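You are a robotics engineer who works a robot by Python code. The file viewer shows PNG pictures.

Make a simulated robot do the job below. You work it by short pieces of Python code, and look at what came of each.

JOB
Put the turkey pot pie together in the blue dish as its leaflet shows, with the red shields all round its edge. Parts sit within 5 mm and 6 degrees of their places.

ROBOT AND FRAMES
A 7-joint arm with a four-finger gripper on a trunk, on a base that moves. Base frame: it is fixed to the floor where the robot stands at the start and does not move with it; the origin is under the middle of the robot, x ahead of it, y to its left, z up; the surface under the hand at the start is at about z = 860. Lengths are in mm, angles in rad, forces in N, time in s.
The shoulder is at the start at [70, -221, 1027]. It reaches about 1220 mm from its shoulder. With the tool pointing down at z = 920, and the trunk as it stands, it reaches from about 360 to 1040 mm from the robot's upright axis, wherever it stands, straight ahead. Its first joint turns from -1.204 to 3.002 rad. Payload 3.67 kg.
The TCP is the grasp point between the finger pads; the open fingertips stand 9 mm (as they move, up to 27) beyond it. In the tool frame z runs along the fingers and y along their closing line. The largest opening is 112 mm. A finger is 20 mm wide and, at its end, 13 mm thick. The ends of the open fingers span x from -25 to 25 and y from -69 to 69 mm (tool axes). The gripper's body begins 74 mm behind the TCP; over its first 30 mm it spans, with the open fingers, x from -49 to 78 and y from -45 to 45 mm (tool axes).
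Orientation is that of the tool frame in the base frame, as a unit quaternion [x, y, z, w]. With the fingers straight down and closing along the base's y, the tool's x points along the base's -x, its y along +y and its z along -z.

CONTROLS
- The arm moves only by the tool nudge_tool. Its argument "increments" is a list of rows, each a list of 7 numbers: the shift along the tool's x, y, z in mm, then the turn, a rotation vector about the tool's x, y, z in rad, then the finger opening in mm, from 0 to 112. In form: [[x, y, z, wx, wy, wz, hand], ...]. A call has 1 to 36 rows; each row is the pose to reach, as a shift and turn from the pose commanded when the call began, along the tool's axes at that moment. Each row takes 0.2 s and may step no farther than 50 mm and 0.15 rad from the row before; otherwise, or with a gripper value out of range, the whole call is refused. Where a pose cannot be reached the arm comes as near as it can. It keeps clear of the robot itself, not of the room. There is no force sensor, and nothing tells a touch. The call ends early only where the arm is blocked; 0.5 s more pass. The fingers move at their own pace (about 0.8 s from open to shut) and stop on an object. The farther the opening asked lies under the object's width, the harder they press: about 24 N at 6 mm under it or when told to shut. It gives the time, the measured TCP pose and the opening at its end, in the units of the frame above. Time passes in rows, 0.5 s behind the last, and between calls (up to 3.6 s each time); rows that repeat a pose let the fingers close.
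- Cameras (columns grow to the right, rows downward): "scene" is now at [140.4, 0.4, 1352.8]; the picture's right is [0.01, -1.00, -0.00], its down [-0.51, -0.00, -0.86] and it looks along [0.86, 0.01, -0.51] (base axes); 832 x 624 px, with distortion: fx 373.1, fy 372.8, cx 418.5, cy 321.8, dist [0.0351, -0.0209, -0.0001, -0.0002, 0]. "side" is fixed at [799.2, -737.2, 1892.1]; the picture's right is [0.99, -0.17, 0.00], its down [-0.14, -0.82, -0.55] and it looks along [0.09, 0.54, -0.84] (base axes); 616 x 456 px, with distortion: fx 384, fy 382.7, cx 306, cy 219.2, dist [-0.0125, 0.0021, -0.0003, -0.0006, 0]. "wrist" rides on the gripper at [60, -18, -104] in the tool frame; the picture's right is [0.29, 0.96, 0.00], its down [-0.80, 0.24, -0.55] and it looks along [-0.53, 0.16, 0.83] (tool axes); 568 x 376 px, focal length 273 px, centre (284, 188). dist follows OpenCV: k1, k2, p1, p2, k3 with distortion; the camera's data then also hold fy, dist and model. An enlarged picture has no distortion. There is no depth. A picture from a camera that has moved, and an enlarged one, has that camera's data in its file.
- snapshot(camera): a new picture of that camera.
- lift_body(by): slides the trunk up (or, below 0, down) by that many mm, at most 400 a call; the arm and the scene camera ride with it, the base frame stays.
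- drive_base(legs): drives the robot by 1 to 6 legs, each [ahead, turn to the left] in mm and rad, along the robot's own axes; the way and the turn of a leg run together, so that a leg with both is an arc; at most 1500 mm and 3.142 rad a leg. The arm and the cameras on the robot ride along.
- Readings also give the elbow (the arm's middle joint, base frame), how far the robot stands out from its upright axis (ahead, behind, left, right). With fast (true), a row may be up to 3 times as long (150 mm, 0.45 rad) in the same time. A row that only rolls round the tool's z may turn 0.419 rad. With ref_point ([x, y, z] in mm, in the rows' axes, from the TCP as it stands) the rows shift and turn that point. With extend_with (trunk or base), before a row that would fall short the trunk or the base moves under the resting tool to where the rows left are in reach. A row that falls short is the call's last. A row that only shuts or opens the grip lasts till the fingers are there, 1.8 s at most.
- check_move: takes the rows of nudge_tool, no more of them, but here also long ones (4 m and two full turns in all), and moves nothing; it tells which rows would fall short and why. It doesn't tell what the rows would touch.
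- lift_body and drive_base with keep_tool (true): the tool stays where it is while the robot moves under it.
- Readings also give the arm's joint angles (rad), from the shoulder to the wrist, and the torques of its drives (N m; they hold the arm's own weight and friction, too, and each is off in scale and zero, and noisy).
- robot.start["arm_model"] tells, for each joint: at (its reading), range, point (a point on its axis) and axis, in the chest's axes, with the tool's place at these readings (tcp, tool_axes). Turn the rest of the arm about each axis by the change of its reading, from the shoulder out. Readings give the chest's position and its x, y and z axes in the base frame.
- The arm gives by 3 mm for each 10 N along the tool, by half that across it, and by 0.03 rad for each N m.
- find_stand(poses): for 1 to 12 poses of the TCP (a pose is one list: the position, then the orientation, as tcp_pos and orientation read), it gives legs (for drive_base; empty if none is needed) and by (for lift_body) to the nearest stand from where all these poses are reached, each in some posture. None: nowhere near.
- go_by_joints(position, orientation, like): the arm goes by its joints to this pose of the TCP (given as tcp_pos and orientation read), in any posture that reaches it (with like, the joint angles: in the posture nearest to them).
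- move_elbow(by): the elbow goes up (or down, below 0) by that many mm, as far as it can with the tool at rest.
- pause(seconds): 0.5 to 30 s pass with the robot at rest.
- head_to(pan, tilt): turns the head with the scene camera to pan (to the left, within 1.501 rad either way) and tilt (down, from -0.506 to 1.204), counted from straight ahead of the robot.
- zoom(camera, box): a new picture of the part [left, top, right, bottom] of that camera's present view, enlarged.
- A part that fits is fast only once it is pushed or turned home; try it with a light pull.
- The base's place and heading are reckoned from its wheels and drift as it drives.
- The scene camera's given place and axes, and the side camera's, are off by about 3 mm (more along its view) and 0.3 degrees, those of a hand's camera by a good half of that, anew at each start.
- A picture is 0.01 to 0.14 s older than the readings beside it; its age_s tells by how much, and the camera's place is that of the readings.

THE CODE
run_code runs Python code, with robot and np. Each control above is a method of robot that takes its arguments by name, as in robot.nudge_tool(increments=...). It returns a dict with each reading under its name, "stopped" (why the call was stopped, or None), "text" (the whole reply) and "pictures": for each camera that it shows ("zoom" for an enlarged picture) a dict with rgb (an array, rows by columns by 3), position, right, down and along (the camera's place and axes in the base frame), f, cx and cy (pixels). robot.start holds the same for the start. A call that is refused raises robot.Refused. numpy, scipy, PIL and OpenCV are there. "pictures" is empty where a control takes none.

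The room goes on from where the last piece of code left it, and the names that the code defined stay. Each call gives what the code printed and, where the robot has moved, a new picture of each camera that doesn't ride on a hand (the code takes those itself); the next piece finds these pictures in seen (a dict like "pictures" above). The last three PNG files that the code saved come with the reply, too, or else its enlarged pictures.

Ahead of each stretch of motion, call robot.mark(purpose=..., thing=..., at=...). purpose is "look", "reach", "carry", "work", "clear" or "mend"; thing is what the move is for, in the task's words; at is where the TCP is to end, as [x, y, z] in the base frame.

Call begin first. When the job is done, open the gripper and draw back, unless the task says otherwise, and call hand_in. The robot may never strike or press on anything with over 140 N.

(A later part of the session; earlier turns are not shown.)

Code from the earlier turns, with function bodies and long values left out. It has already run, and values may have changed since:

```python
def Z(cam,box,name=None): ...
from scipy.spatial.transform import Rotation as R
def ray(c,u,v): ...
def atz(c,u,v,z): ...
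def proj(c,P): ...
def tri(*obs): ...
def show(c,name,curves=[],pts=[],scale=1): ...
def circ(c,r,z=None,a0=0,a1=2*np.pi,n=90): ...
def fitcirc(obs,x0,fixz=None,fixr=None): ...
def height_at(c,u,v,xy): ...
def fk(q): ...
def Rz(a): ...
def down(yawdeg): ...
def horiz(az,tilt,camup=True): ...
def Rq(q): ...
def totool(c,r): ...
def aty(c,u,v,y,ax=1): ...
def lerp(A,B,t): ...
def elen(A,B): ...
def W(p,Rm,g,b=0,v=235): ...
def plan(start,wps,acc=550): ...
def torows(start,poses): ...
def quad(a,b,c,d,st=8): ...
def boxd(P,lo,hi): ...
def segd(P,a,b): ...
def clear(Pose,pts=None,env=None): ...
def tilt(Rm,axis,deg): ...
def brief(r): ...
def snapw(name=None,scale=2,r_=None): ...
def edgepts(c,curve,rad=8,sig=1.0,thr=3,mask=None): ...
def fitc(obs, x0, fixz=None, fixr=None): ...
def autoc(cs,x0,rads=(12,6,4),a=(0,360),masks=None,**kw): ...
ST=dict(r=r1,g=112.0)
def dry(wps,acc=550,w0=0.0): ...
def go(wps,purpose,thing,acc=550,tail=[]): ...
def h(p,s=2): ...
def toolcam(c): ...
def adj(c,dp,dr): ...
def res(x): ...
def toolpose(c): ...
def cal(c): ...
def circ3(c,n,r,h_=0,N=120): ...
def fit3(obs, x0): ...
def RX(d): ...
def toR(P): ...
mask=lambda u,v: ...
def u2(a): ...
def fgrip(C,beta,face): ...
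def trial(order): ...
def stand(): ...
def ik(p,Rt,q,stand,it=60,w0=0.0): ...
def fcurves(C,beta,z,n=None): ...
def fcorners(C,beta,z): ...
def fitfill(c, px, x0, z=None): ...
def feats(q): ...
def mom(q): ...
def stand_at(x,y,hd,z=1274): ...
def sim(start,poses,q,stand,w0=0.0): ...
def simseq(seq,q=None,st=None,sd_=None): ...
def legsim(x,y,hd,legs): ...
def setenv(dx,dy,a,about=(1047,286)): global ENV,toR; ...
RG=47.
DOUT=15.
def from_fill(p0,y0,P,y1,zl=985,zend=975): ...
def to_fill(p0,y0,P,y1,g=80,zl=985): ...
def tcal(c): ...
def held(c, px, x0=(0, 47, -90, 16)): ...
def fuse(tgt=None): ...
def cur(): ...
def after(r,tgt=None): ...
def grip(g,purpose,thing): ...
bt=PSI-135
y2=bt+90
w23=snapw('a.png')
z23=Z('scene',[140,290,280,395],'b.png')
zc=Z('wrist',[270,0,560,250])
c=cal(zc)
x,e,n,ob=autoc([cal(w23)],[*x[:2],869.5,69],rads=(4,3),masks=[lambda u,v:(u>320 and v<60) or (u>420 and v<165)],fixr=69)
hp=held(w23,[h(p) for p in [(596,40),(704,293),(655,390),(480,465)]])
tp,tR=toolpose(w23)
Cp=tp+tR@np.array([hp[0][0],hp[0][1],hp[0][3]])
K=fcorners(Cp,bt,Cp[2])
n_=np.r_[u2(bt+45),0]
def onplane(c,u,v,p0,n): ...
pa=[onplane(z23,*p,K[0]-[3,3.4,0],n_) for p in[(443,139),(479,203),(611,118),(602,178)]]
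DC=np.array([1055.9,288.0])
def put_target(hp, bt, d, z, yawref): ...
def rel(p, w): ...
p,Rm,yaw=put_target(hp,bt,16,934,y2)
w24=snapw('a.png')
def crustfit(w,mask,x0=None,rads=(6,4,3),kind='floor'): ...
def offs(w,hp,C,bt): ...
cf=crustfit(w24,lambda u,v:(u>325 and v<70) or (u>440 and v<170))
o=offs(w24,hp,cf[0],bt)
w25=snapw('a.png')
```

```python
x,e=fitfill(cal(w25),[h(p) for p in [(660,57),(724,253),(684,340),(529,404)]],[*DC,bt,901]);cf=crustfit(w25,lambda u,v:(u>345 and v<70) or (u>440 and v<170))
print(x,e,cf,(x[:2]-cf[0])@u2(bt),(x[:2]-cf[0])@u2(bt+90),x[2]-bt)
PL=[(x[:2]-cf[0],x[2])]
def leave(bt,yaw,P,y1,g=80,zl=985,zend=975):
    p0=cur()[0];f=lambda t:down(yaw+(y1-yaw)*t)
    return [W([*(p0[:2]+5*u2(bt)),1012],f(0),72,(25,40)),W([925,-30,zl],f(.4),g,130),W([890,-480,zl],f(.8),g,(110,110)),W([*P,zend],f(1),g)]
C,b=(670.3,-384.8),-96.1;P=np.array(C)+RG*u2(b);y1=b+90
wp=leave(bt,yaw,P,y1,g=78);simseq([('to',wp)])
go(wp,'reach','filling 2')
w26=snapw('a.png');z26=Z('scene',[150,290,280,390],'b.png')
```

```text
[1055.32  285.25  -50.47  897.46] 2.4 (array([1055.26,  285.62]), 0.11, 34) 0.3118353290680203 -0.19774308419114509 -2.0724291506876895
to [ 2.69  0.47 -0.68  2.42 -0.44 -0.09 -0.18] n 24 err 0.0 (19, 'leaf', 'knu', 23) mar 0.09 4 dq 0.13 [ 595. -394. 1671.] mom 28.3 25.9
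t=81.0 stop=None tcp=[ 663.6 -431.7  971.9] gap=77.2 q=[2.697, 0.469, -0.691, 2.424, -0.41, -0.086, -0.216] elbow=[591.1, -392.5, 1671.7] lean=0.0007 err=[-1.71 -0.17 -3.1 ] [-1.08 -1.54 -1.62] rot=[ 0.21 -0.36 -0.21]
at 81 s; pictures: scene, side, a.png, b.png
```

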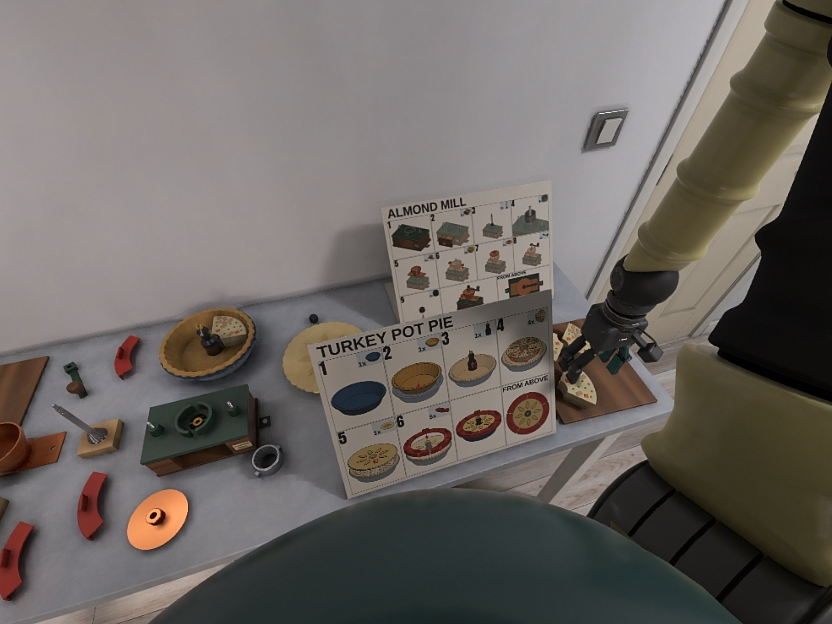

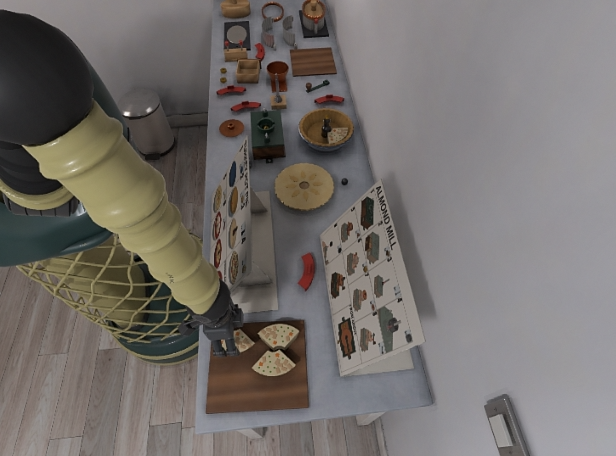

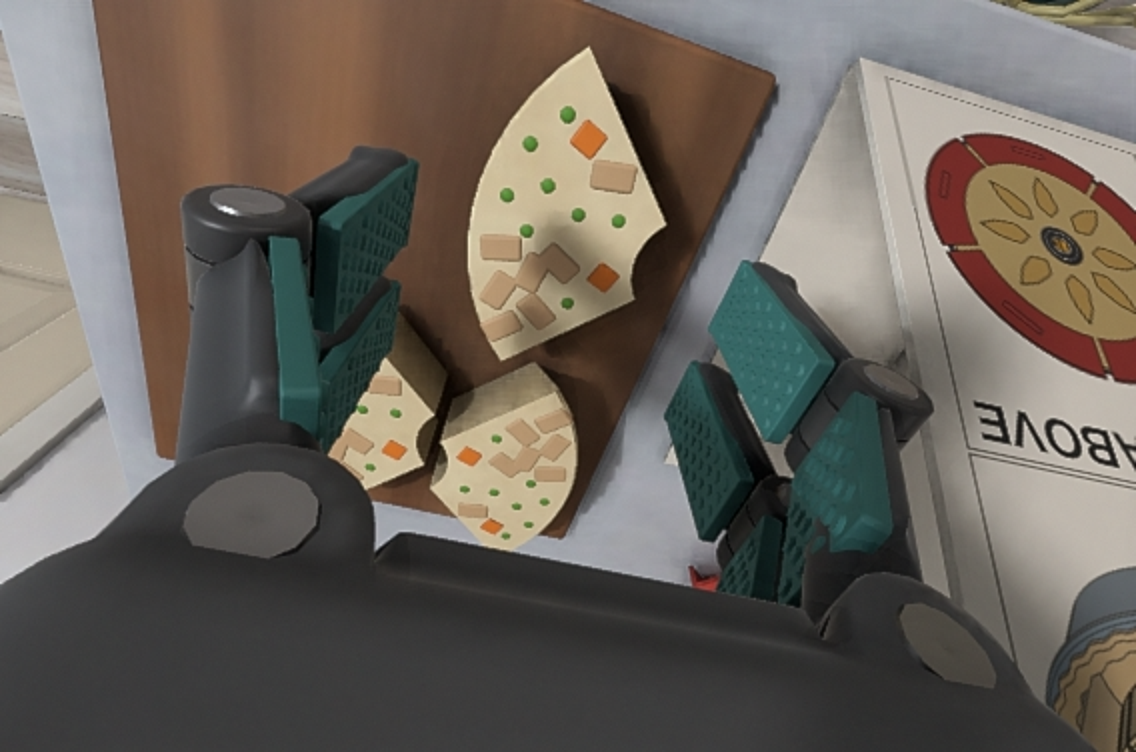

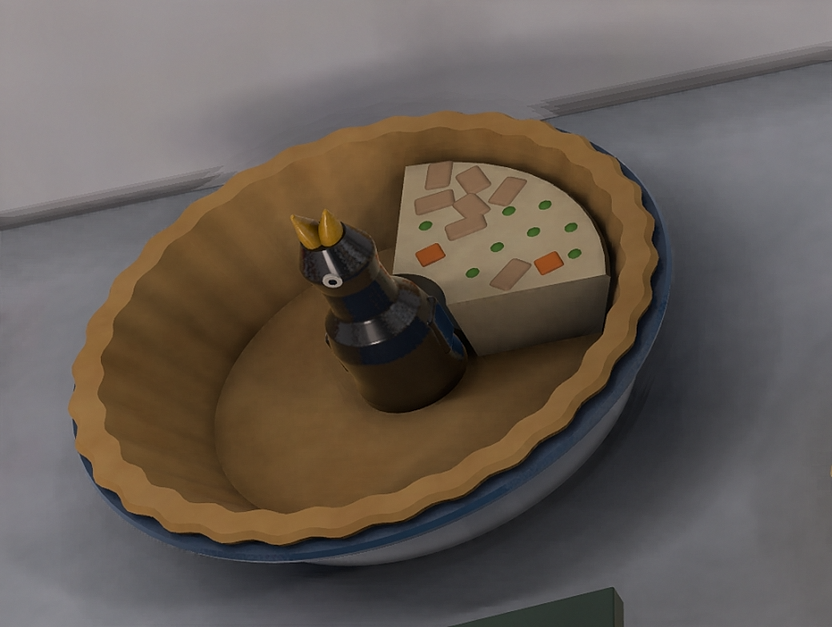

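```python
PSI=85.
def pickfill(w,px,x0,name,flip=0):
    x,e=fitfill(cal(w),[h(p) if p else None for p in px],x0,z=898);print(x,e)
    P=x[:2]+RG*u2(x[2]);y1=x[2]+90+flip
    p=rel(np.r_[P,911.],w)
    go([W([*p[:2],940],down(y1),78,15,v=130),W(p,down(y1),76,v=80)],'reach',name,acc=400,tail=[0,0])
    assert 59<ST['r']['finger_gap']<65
    return y1
y1=pickfill(w26,[(590,46),(666,224),(634,299),(501,361)],[670,-385,-96,897],'filling 2')
w27=snapw('c.png')
bt=PSI+135-360;y2=bt+90;DC=np.array([1055.6,286.7]);P2=DC+(RG+DOUT+2)*u2(bt)
wp=from_fill(cur()[0],y1,P2,y2);simseq([('back',wp)])
go(wp,'carry','filling 2',acc=450)
w28=snapw('a.png');z28=Z('scene',[150,270,280,370],'b.png')
```

```text
[ 670.41 -385.41  -96.48] 0.6
t=83.0 stop=None tcp=[ 665.  -430.2  912.9] gap=61.7 q=[2.519, 0.518, -0.627, 2.388, -0.398, 0.037, -0.204] elbow=[656.8, -411.0, 1613.8] lean=0.0005 err=[-0.26  0.94  1.85] [-0.51  0.83  1.66] rot=[0.01 0.11 0.17]
back [ 2.27 -0.4   0.27  1.53  0.06 -0.67  1.38] n 24 err 0.1 (38, 'leaf', 'cam', 11) mar 0.0 2 dq 0.19 [ 723.   85. 1551.] mom 27.4 -25.7
t=88.1 stop=None tcp=[1006.1  245.9  975. ] gap=61.7 q=[2.211, -0.267, 0.412, 1.531, -0.274, -0.686, 1.62] elbow=[762.1, 30.4, 1547.8] lean=0.0001 err=[-0.47  0.34  0.  ] [0.35 0.71 1.11] rot=[ 0.25  0.26 -0.05]
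at 88 s; pictures: scene, side, c.png, a.png, b.png
```

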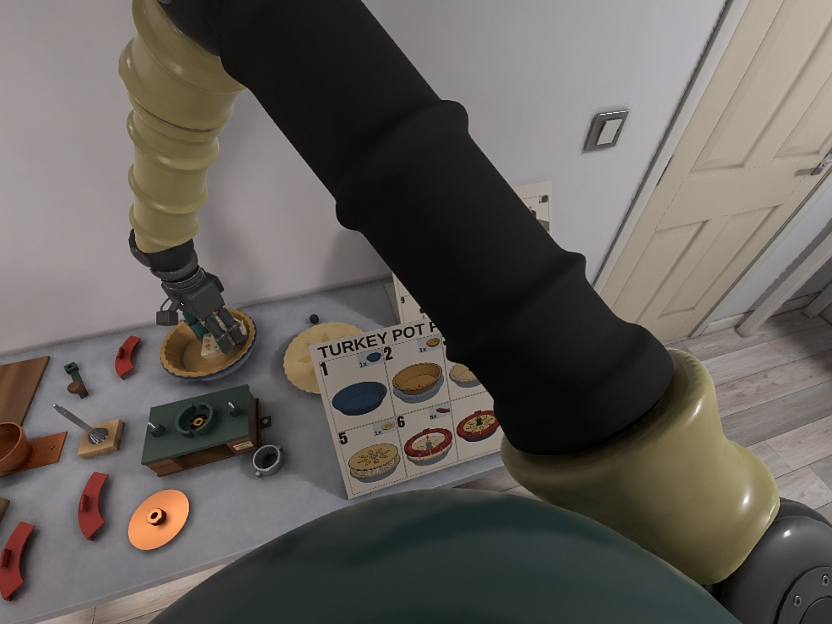

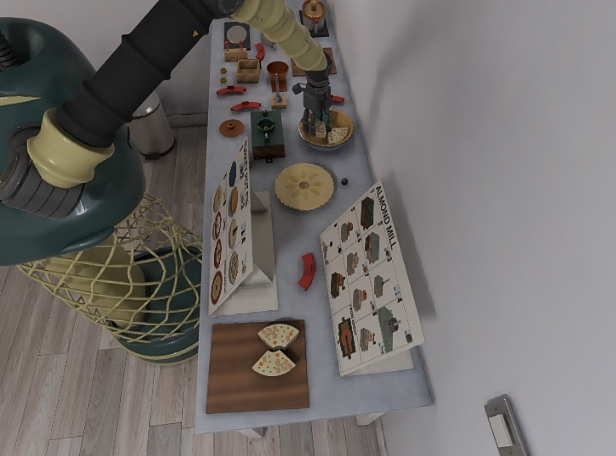

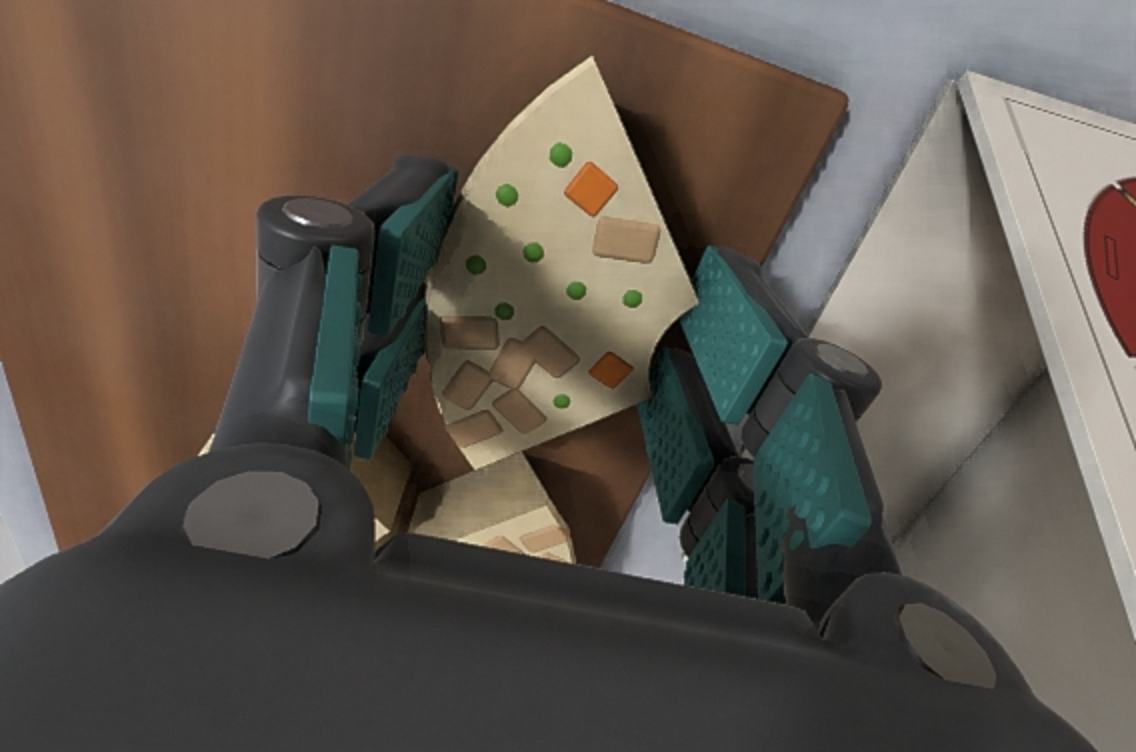

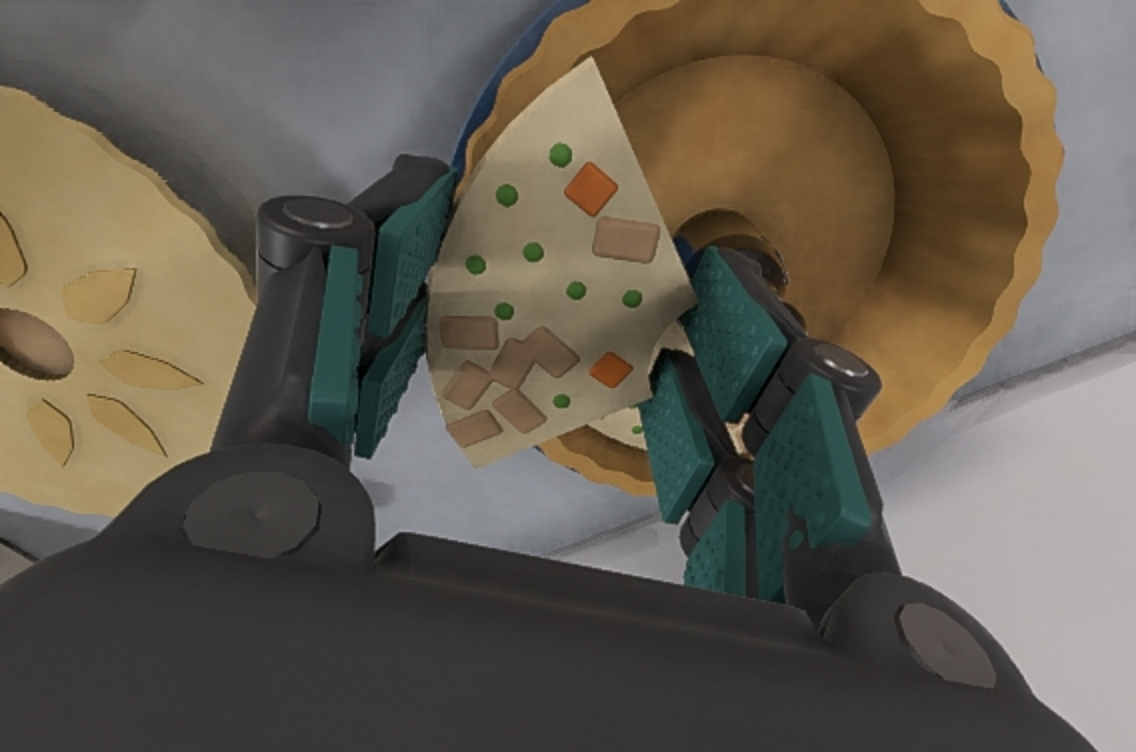

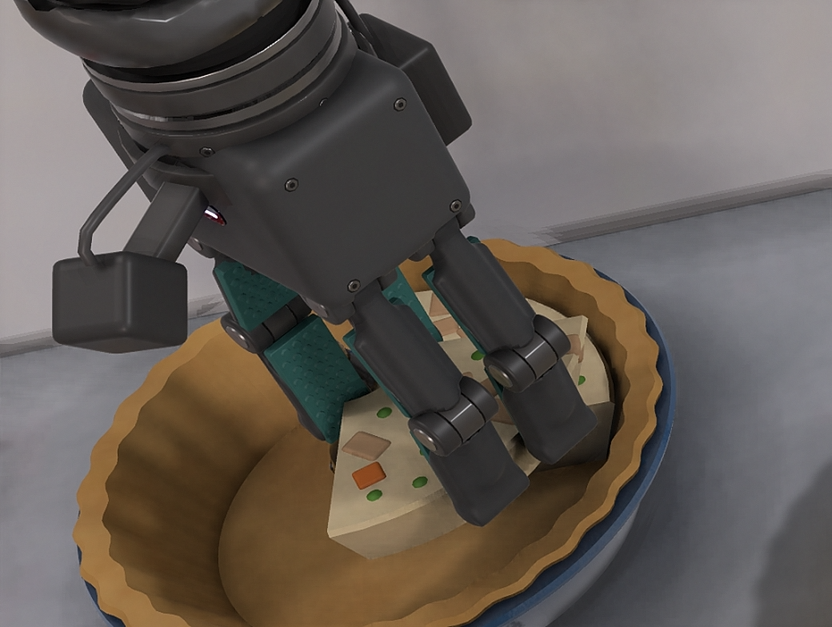

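```python
def putfill(w,hp,bt,mask,mask2,yawref,name,d=16,z=933.5):
    global DC
    cf=crustfit(w,mask);print(cf,offs(w,hp,cf[0],bt));DC=cf[0]
    p,Rm,yaw=put_target(hp,bt,d,z,yawref)
    go([W(rel(p,w),Rm,0,v=60)],'carry',name,acc=250)
    w2=snapw();cf=crustfit(w2,mask2);o=offs(w2,hp,cf[0],bt);tR=toolpose(w2)[1]
    print(cf,o,'yaw err',np.degrees(R.from_matrix(tR@Rm.T).as_rotvec()))
    return w2,o,yaw
hp=held(w28,[h(p) for p in [(592,56),(697,302),(650,398),(475,470)]]);print(hp)
bt=-140.3
w29,o,yaw=putfill(w28,hp,bt,lambda u,v:(u>315 and v<70) or (u>425 and v<155),lambda u,v:(u>325 and v<70) or (u>440 and v<165),y2,'filling 2')
if 14.5<o[0]<18.5 and abs(o[1])<1.8: grip(70,'clear','filling 2')
w30=snapw('a.png');z30=Z('scene',[150,270,280,370],'b.png');s30=Z('side',[290,85,370,155],'c.png')
```

```text
(array([ -0.09,  46.43, -89.87,  15.12]), array([-1.58, -1.14]), np.float64(1.3))
(array([1054.66,  287.34]), 0.14, 46) (16.6, 0.9, 960.8)
t=89.7 stop=None tcp=[1006.2  246.3  946.4] gap=61.7 q=[2.169, -0.274, 0.403, 1.522, -0.311, -0.654, 1.649] elbow=[768.1, 29.1, 1527.1] lean=0.0 err=[-0.05 -0.79 -1.49] [ 1.26 -1.5  -1.9 ] rot=[-0.05 -0.1   0.11]
(array([1054.56,  286.72]), 0.13, 42) (16.1, 1.4, 930.8) yaw err [-0.21 -0.06  0.23]
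t=91.1 stop=None tcp=[1005.1  247.2  947.6] gap=69.5 q=[2.171, -0.274, 0.403, 1.524, -0.311, -0.654, 1.649] elbow=[766.6, 30.5, 1528.1] lean=0.0001 err=[-1.55  0.88  0.84] [0.53 0.02 1.06] rot=[ 0.04 -0.05 -0.  ]
at 91 s; pictures: scene, side, a.png, b.png, c.png
```

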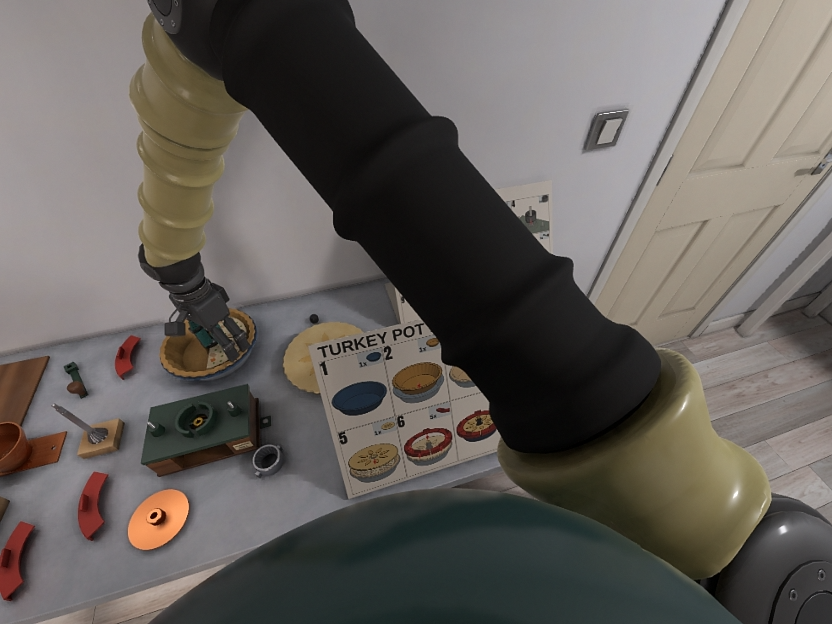

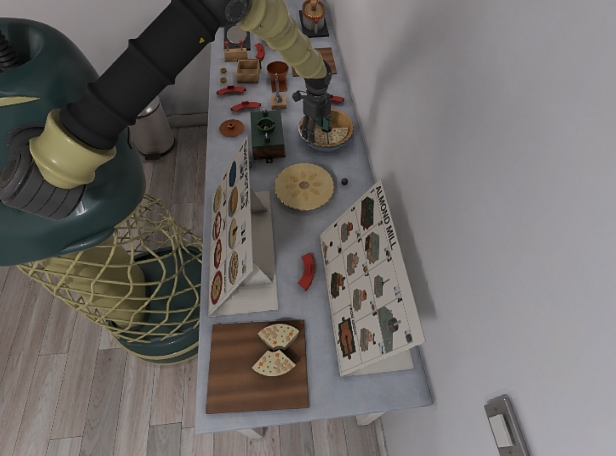

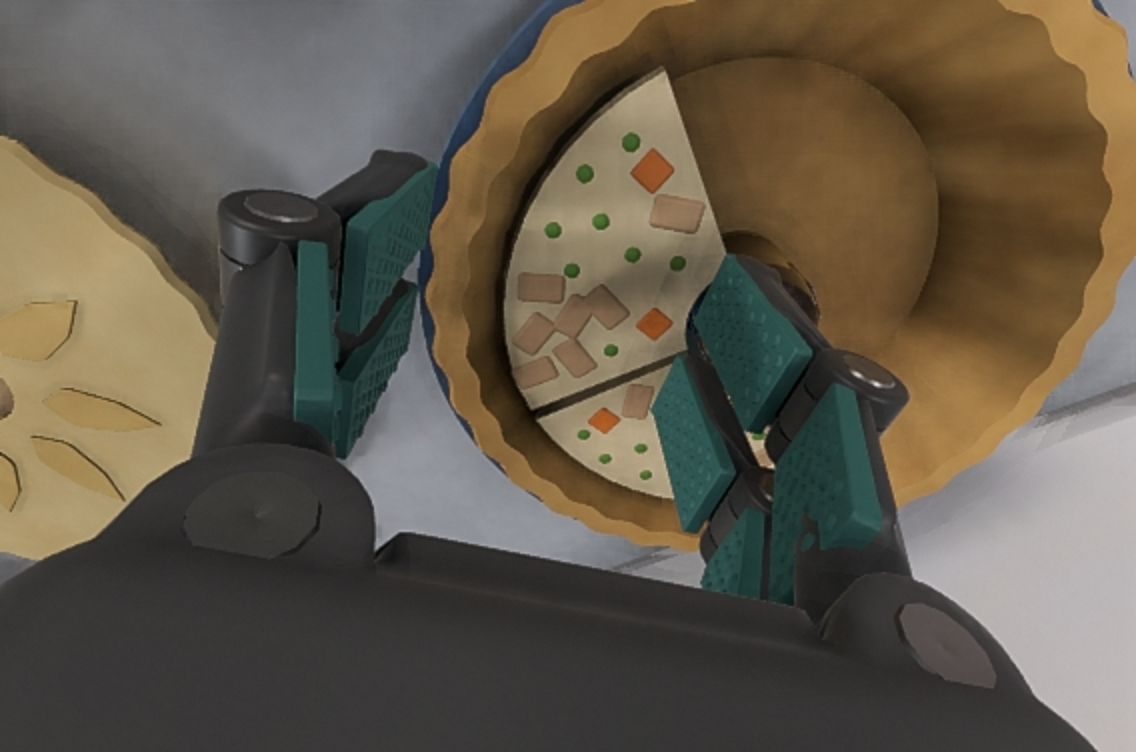

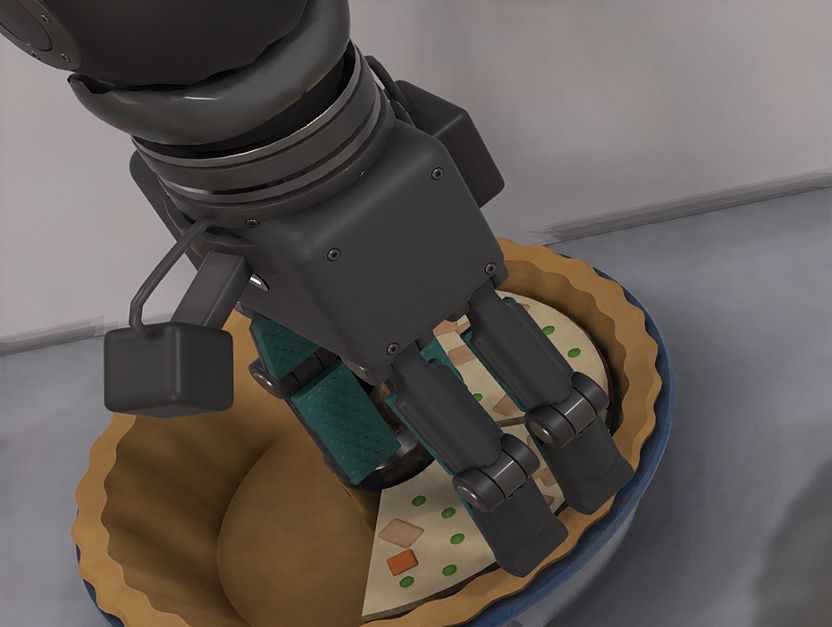

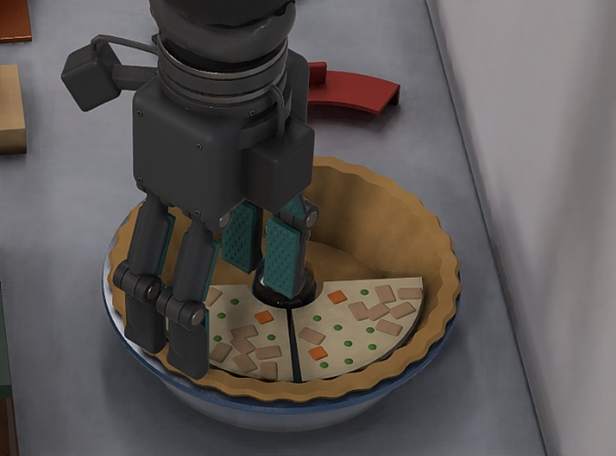

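```python
x,e=fitfill(cal(w30),[h(p) if p else None for p in [(664,66),None,(688,349),(533,411)]],[*DC,bt,901]);cf=crustfit(w30,lambda u,v:(u>345 and v<70) or (u>440 and v<165))
print(x,e,cf,(x[:2]-cf[0])@u2(bt),(x[:2]-cf[0])@u2(bt+90),x[2]-bt);PL.append((x[:2]-cf[0],x[2]))
DC=np.array([1055.2,286.8])
C3=np.array([766.4,-457.6]);b3=-96.6;yp=b3+135
Ps=C3+49*u2(b3-45)+45*u2(b3+45);print(Ps)
wp=leave(bt,yaw,Ps,yp,g=100,zend=965);wp[1]=W([925,-30,985],wp[1]['P'][1],80,130);wp[2]=W([880,-490,985],wp[2]['P'][1],90,110);simseq([('to',wp)])
go(wp,'mend','filling 3')
w31=snapw('a.png');z31=Z('scene',[150,290,280,390],'b.png')
```

```text
[1055.7   287.2  -141.69  901.67] 0.8 (array([1054.75,  287.84]), 0.09, 40) -0.3210775079737527 1.0946950706787058 -1.3919688785595383
[ 755.95 -523.3 ]
to [ 2.97  0.9  -0.6   2.12 -1.19 -0.62 -0.39] n 22 err 0.1 (47, 'leaf', 'cam', 14) mar 0.0 1 dq 0.14 [ 469. -570. 1570.] mom 39.4 39.2
t=96.1 stop=None tcp=[ 752.3 -525.   961. ] gap=99.2 q=[2.855, 0.796, -0.609, 2.128, -1.026, -0.483, -0.506] elbow=[511.9, -533.4, 1598.9] lean=0.0007 err=[-3.65 -1.7  -4.  ] [-2.18 -1.75 -3.15] rot=[ 0.29 -0.14 -0.48]
at 96 s; pictures: scene, side, a.png, b.png
```

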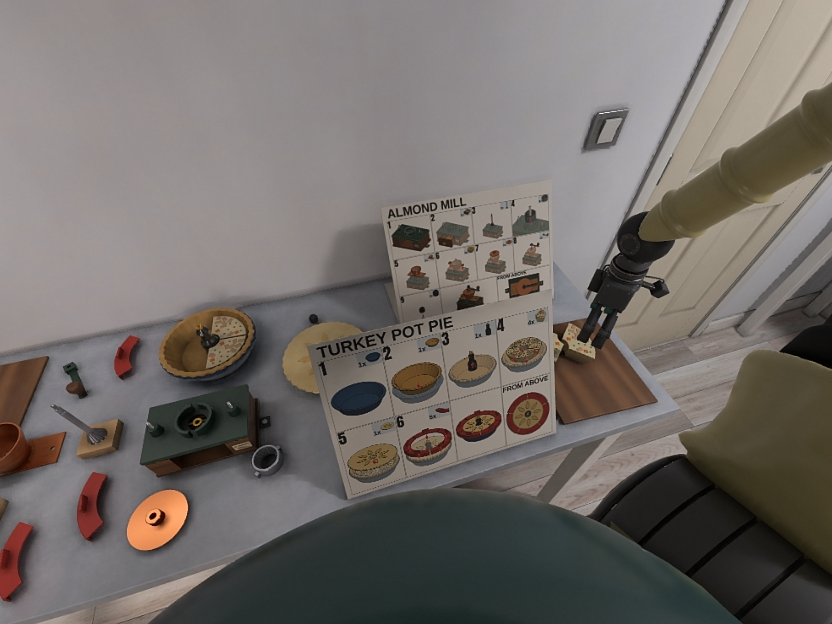

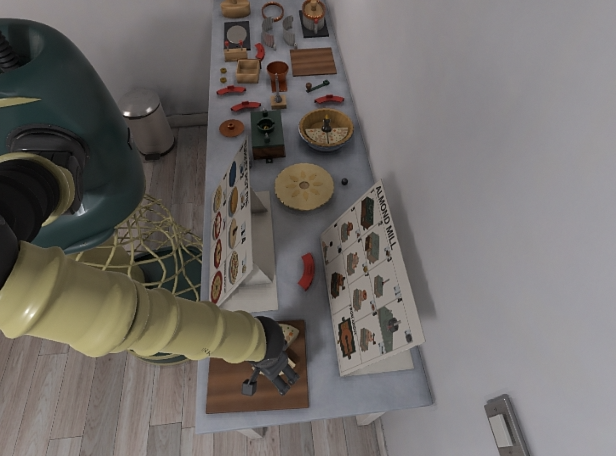

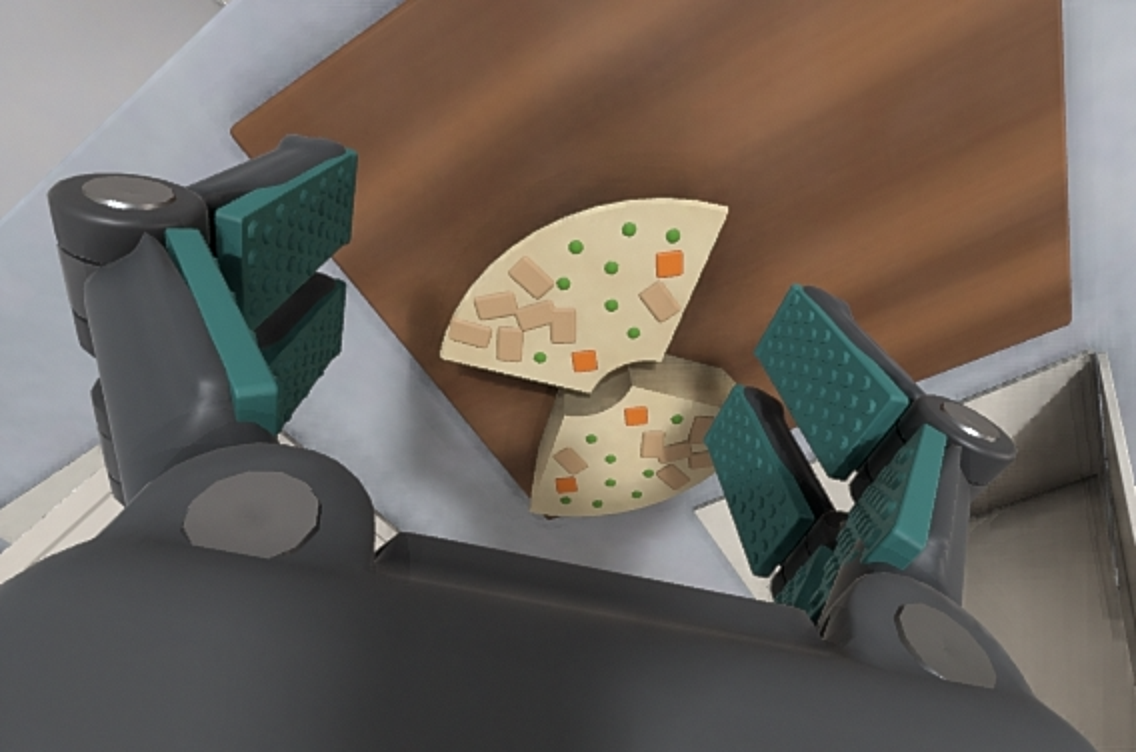

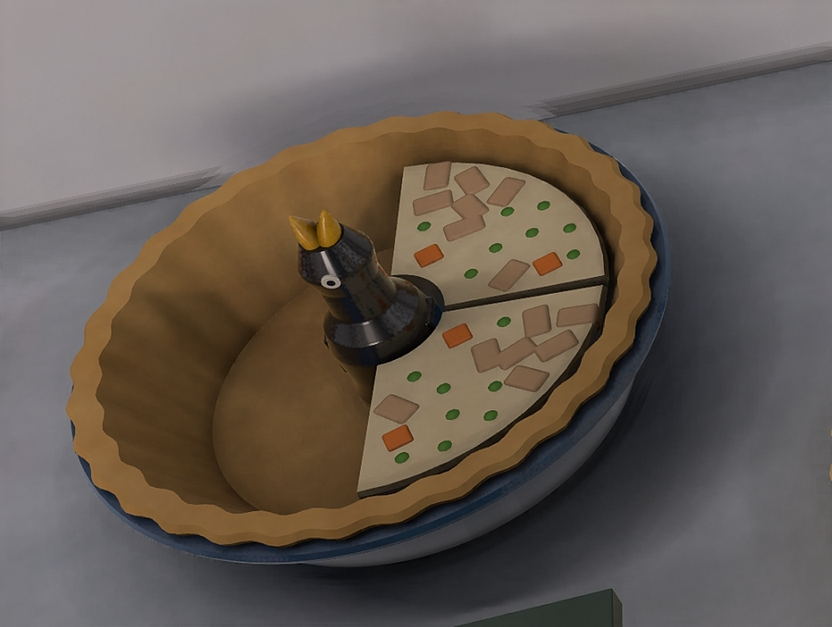

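```python
x,e=fitfill(cal(w31),[h(p) for p in [(728,207),(662,360),(592,393),(440,357)]],[*C3,b3,898],z=898);print(x,e,mom(ST['r']['joint angles']))
C3=x[:2];b3=x[2];yp=b3+135;dirp=u2(b3+45)
Ps=rel(np.r_[C3+49*u2(b3-45)+44.5*dirp,899],w31);Pe=Ps+np.r_[36*dirp,0]
C3n=C3+31.5*dirp;Pg=C3n+RG*u2(b3)
wp=[W(Ps+[0,0,25],down(yp),100,12,v=130),W(Ps,down(yp),100,3,v=90),W(Pe,down(yp),100,0,v=50),W(Pe+np.r_[-5*dirp,32],down(yp),100,14,v=120),W([*Pg,960],down(b3+90),78,v=200)]
q,st,_=simseq([('push',wp)]);print(C3n)
```

```text
[ 764.29 -455.19  -95.16] 0.5 (np.float64(21.8), np.float64(37.2))
push [ 2.71  0.69 -0.57  2.08 -0.75 -0.4   0.04] n 16 err 0.0 (85, 'alm', 'fing', 6) mar 0.15 1 dq 0.09 [ 569. -490. 1613.] mom 39.7 35.2
[ 784.47 -479.37]
at 96 s; pictures: none, as the robot has not moved
```

```python
go(wp,'mend','filling 3',acc=400)
w32=snapw('a.png')
```

```text
t=99.7 stop=None tcp=[ 781.3 -525.   960.3] gap=77.9 q=[2.683, 0.66, -0.578, 2.079, -0.642, -0.374, -0.047] elbow=[581.5, -474.6, 1616.6] lean=0.0006 err=[1.05 1.18 0.3 ] [ 0.92  0.44 -0.24] rot=[-0.01 -0.11 -0.  ]
at 100 s; pictures: scene, side, a.png
```

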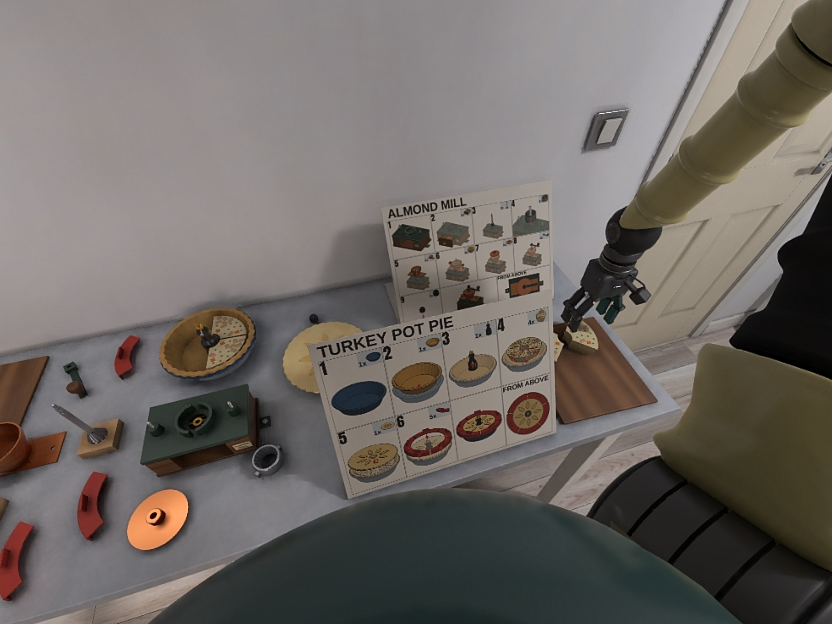

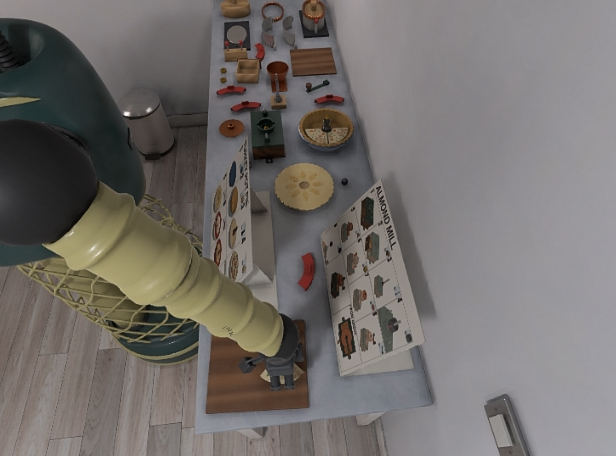

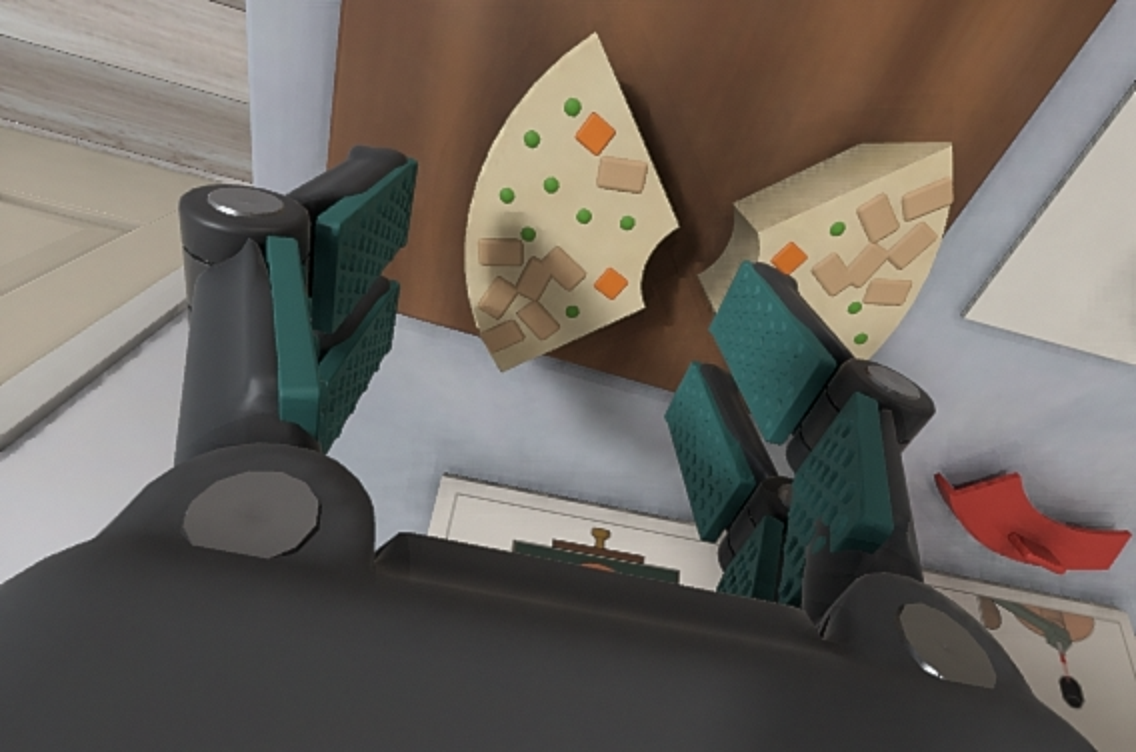

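```python
c=cal(w32)
x3,e=fitfill(c,[h(p) for p in [(596,32),(680,226),(644,308),(501,373)]],[784,-479,-95,898],z=898);print(x3,e)
x4,e=fitfill(c,[None,None,h((757,232)),h((951,143))],[778,-485,84,898],z=898);print(x4,e)
K3=fcorners(x3[:2],x3[2],0);K4=fcorners(x4[:2],x4[2],0);print((K4[1:3,:2]-K3[1,:2])@u2(x3[2]+180))
print('E',[atz(c,*h(p),875) for p in[(950,487),(1019,475),(1130,533),(1113,567)]],atz(c,*h((1010,537)),890),atz(c,*h((1060,570)),890))
print('alm',atz(c,*h((443,473)),865),atz(c,*h((1128,606)),865))
P=x3[:2]+RG*u2(x3[2]);y1=x3[2]+90
bt=128.4;y2=bt+90;P2=DC+(RG+DOUT+2)*u2(bt)
def from_fill2(p0,y0,P,y1,zl=985,zend=975):
    f=lambda t:down(y0+(y1-y0)*t)
    return [W([p0[0],p0[1],zl-20],f(0),0,30),W([885,-450,zl],f(.18),0,100),W([905,-30,zl],f(.58),0,130),W([*P,zl+25],f(1),0,(60,20)),W([*P,zend],f(1),0)]
_=simseq([('dn',[W([*P,911],down(y1),76)]),('back',from_fill2(P,y1,P2,y2)),('put',[W([*P2,947],down(y2),70)])])
```

```text
[ 781.78 -477.38  -94.88] 0.6
[ 775.82 -485.47   84.18] 1.0
[22.73 23.2 ]
E [array([ 865.68, -319.97,  875.  ]), array([ 851.8 , -293.24,  875.  ]), array([ 875.05, -212.73,  875.  ]), array([ 900.01, -201.13,  875.  ])] [ 877.23 -290.7   890.  ] [ 893.35 -251.21  890.  ]
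alm [ 918.73 -558.07  865.  ] [ 938.91 -147.83  865.  ]
dn [ 2.57  0.69 -0.55  2.06 -0.66 -0.29 -0.03] n 3 err 0.0 (116, 'leaf', 'wrist', 2) mar 0.31 1 dq 0.06 [ 617. -483. 1585.] mom 34.9 34.9
back [ 1.86 -0.04  0.99  1.34 -1.1  -1.09 -2.56] n 32 err 0.0 (64, 'alm', 'fing', 8) mar 0.27 1 dq 0.15 [ 850.  -66. 1402.] mom 34.8 -20.5
put [ 1.83 -0.05  0.97  1.33 -1.12 -1.07 -2.55] n 4 err 0.0 (60, 'mill', 'fing', 3) mar 0.35 2 dq 0.01 [ 853.  -61. 1386.] mom -20.6 -20.8
at 100 s; pictures: none, as the robot has not moved
```

```python
p=rel(np.r_[P+0.4*u2(x3[2]),911.],w32)
go([W([*p[:2],935],down(y1),72,10,v=100),W(p,down(y1),72,v=60)],'reach','filling 3',acc=400,tail=[0,0])
assert 59<ST['r']['finger_gap']<65
w33=snapw('c.png')
wp=from_fill2(cur()[0],y1,P2,y2);simseq([('back',wp)])
go(wp,'carry','filling 3',acc=450)
w34=snapw('a.png');z34=Z('scene',[150,270,280,370],'b.png')
```

```text
t=101.7 stop=None tcp=[ 778.2 -523.8  911. ] gap=61.3 q=[2.573, 0.691, -0.546, 2.058, -0.653, -0.297, -0.044] elbow=[618.2, -482.7, 1583.8] lean=0.0007 err=[ 0.72  0.7  -0.26] [0.01 0.26 0.16] rot=[0.24 0.22 0.17]
back [ 1.86 -0.04  0.98  1.34 -1.1  -1.09 -2.56] n 31 err 0.0 (64, 'alm', 'fing', 7) mar 0.28 1 dq 0.15 [ 849.  -65. 1402.] mom 34.8 -20.6
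t=108.5 stop=None tcp=[1015.4  336.2  973.8] gap=61.3 q=[1.864, -0.044, 0.981, 1.339, -1.094, -1.093, -2.557] elbow=[850.3, -63.8, 1402.9] lean=0.0004 err=[-0.05 -0.76 -1.2 ] [ 1.46 -1.44 -0.56] rot=[-0.08  0.22 -0.12]
at 108 s; pictures: scene, side, c.png, a.png, b.png
```

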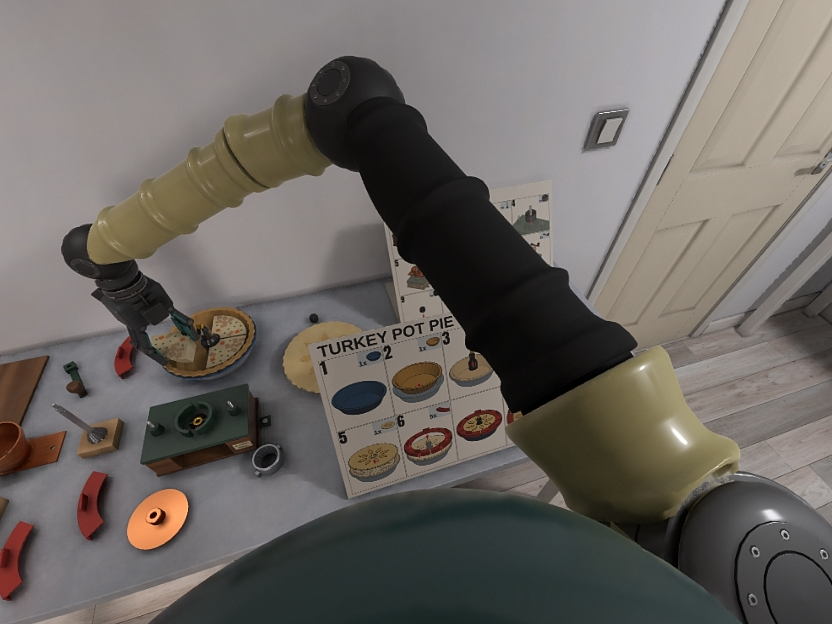

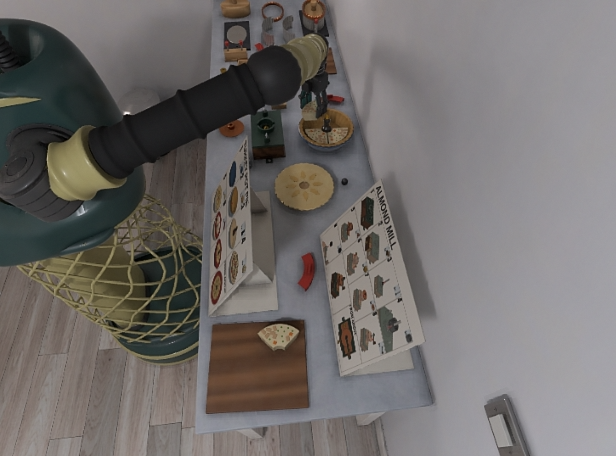

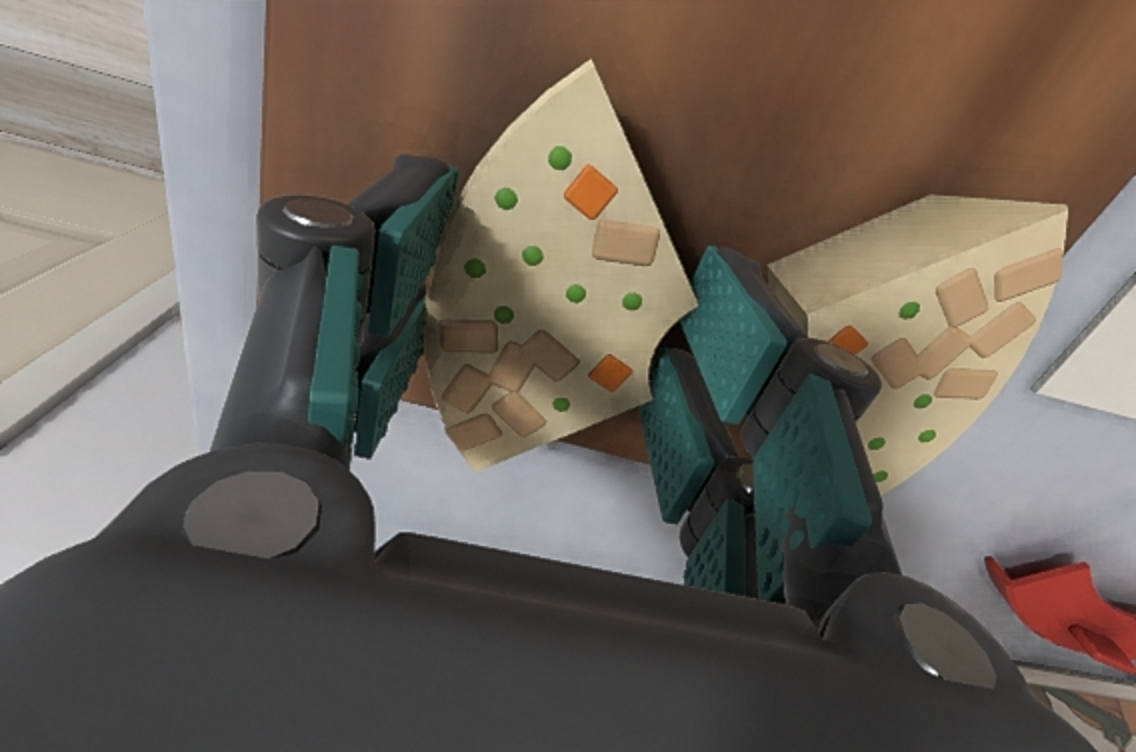

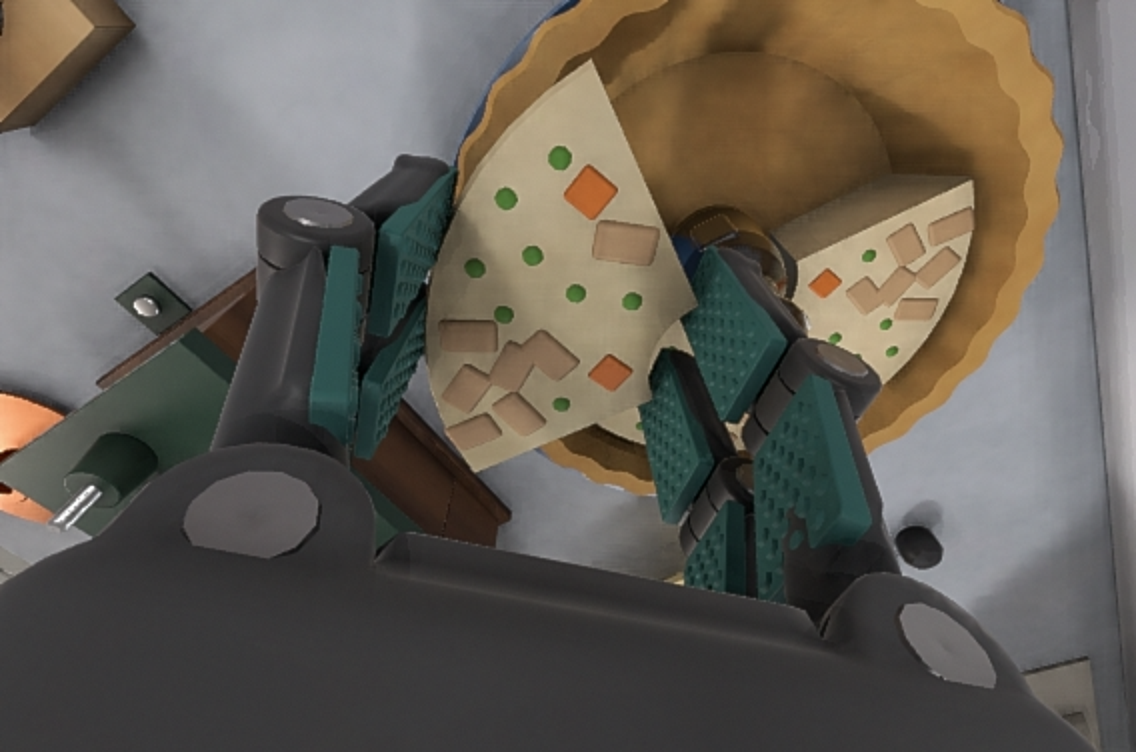

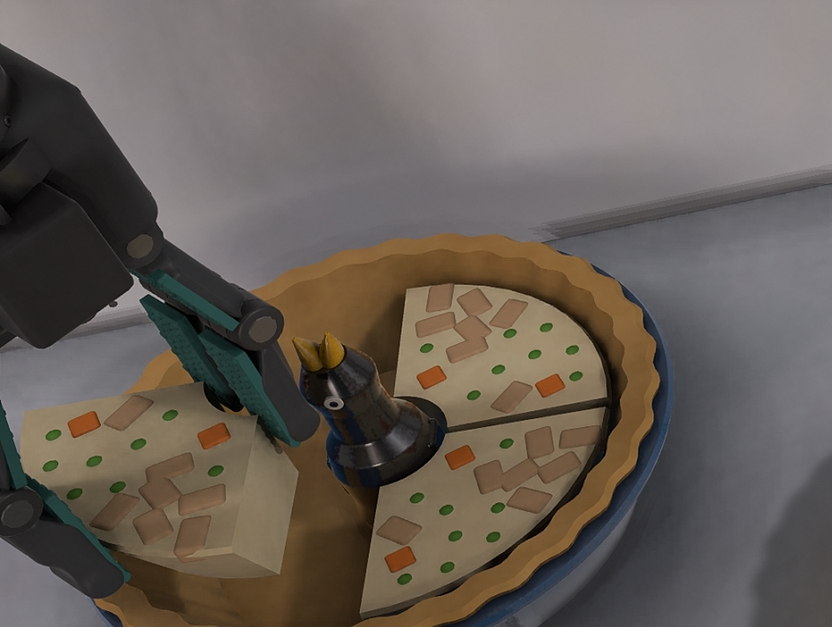

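```python
hp=held(w34,[h(p) for p in [(591,59),(697,305),(650,400),(475,473)]]);print(hp)
cf=crustfit(w34,lambda u,v:(u>312 and v<75));print(cf)
x,e=fitfill(cal(w34),[None,None,h((797,260)),h((973,180))],[*DC,-50,901.5],z=901.5);print('piece1',x,x[:2]-cf[0])
bt=129.5
w35,o,yaw=putfill(w34,hp,bt,lambda u,v:(u>312 and v<75),lambda u,v:(u>325 and v<80),y2,'filling 3')
if 14.5<o[0]<18.5 and abs(o[1])<1.8: grip(70,'clear','filling 3')
w36=snapw('a.png');z36=Z('scene',[150,270,280,370],'b.png');s36=Z('side',[290,85,370,155],'c.png')
```

```text
(array([ -0.44,  46.5 , -90.  ,  14.31]), array([-1.1 , -0.89]), np.float64(1.3))
(array([1055.44,  287.99]), 0.12, 29)
piece1 [1056.28  287.4   -51.61] [ 0.84 -0.59]
(array([1055.44,  287.99]), 0.12, 29) (14.7, 1.0, 960.0)
t=109.5 stop=None tcp=[1014.5  339.4  946.2] gap=61.3 q=[1.836, -0.056, 0.958, 1.332, -1.114, -1.056, -2.569] elbow=[851.8, -55.3, 1387.2] lean=0.0002 err=[-0.55  2.19 -1.58] [ 0.1   2.32 -1.95] rot=[ 0.15 -0.43  0.01]
(array([1054.1 ,  290.25]), 0.12, 21) (16.3, -1.0, 931.5) yaw err [ 0.19 -0.17  0.09]
t=110.1 stop=None tcp=[1014.2  338.   946.9] gap=69.4 q=[1.838, -0.061, 0.958, 1.326, -1.11, -1.066, -2.573] elbow=[851.1, -56.3, 1387.4] lean=0.0001 err=[-0.7  -0.71  0.3 ] [-0.37 -0.51 -0.15] rot=[-0.44  0.08 -0.13]
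at 110 s; pictures: scene, side, a.png, b.png, c.png
```

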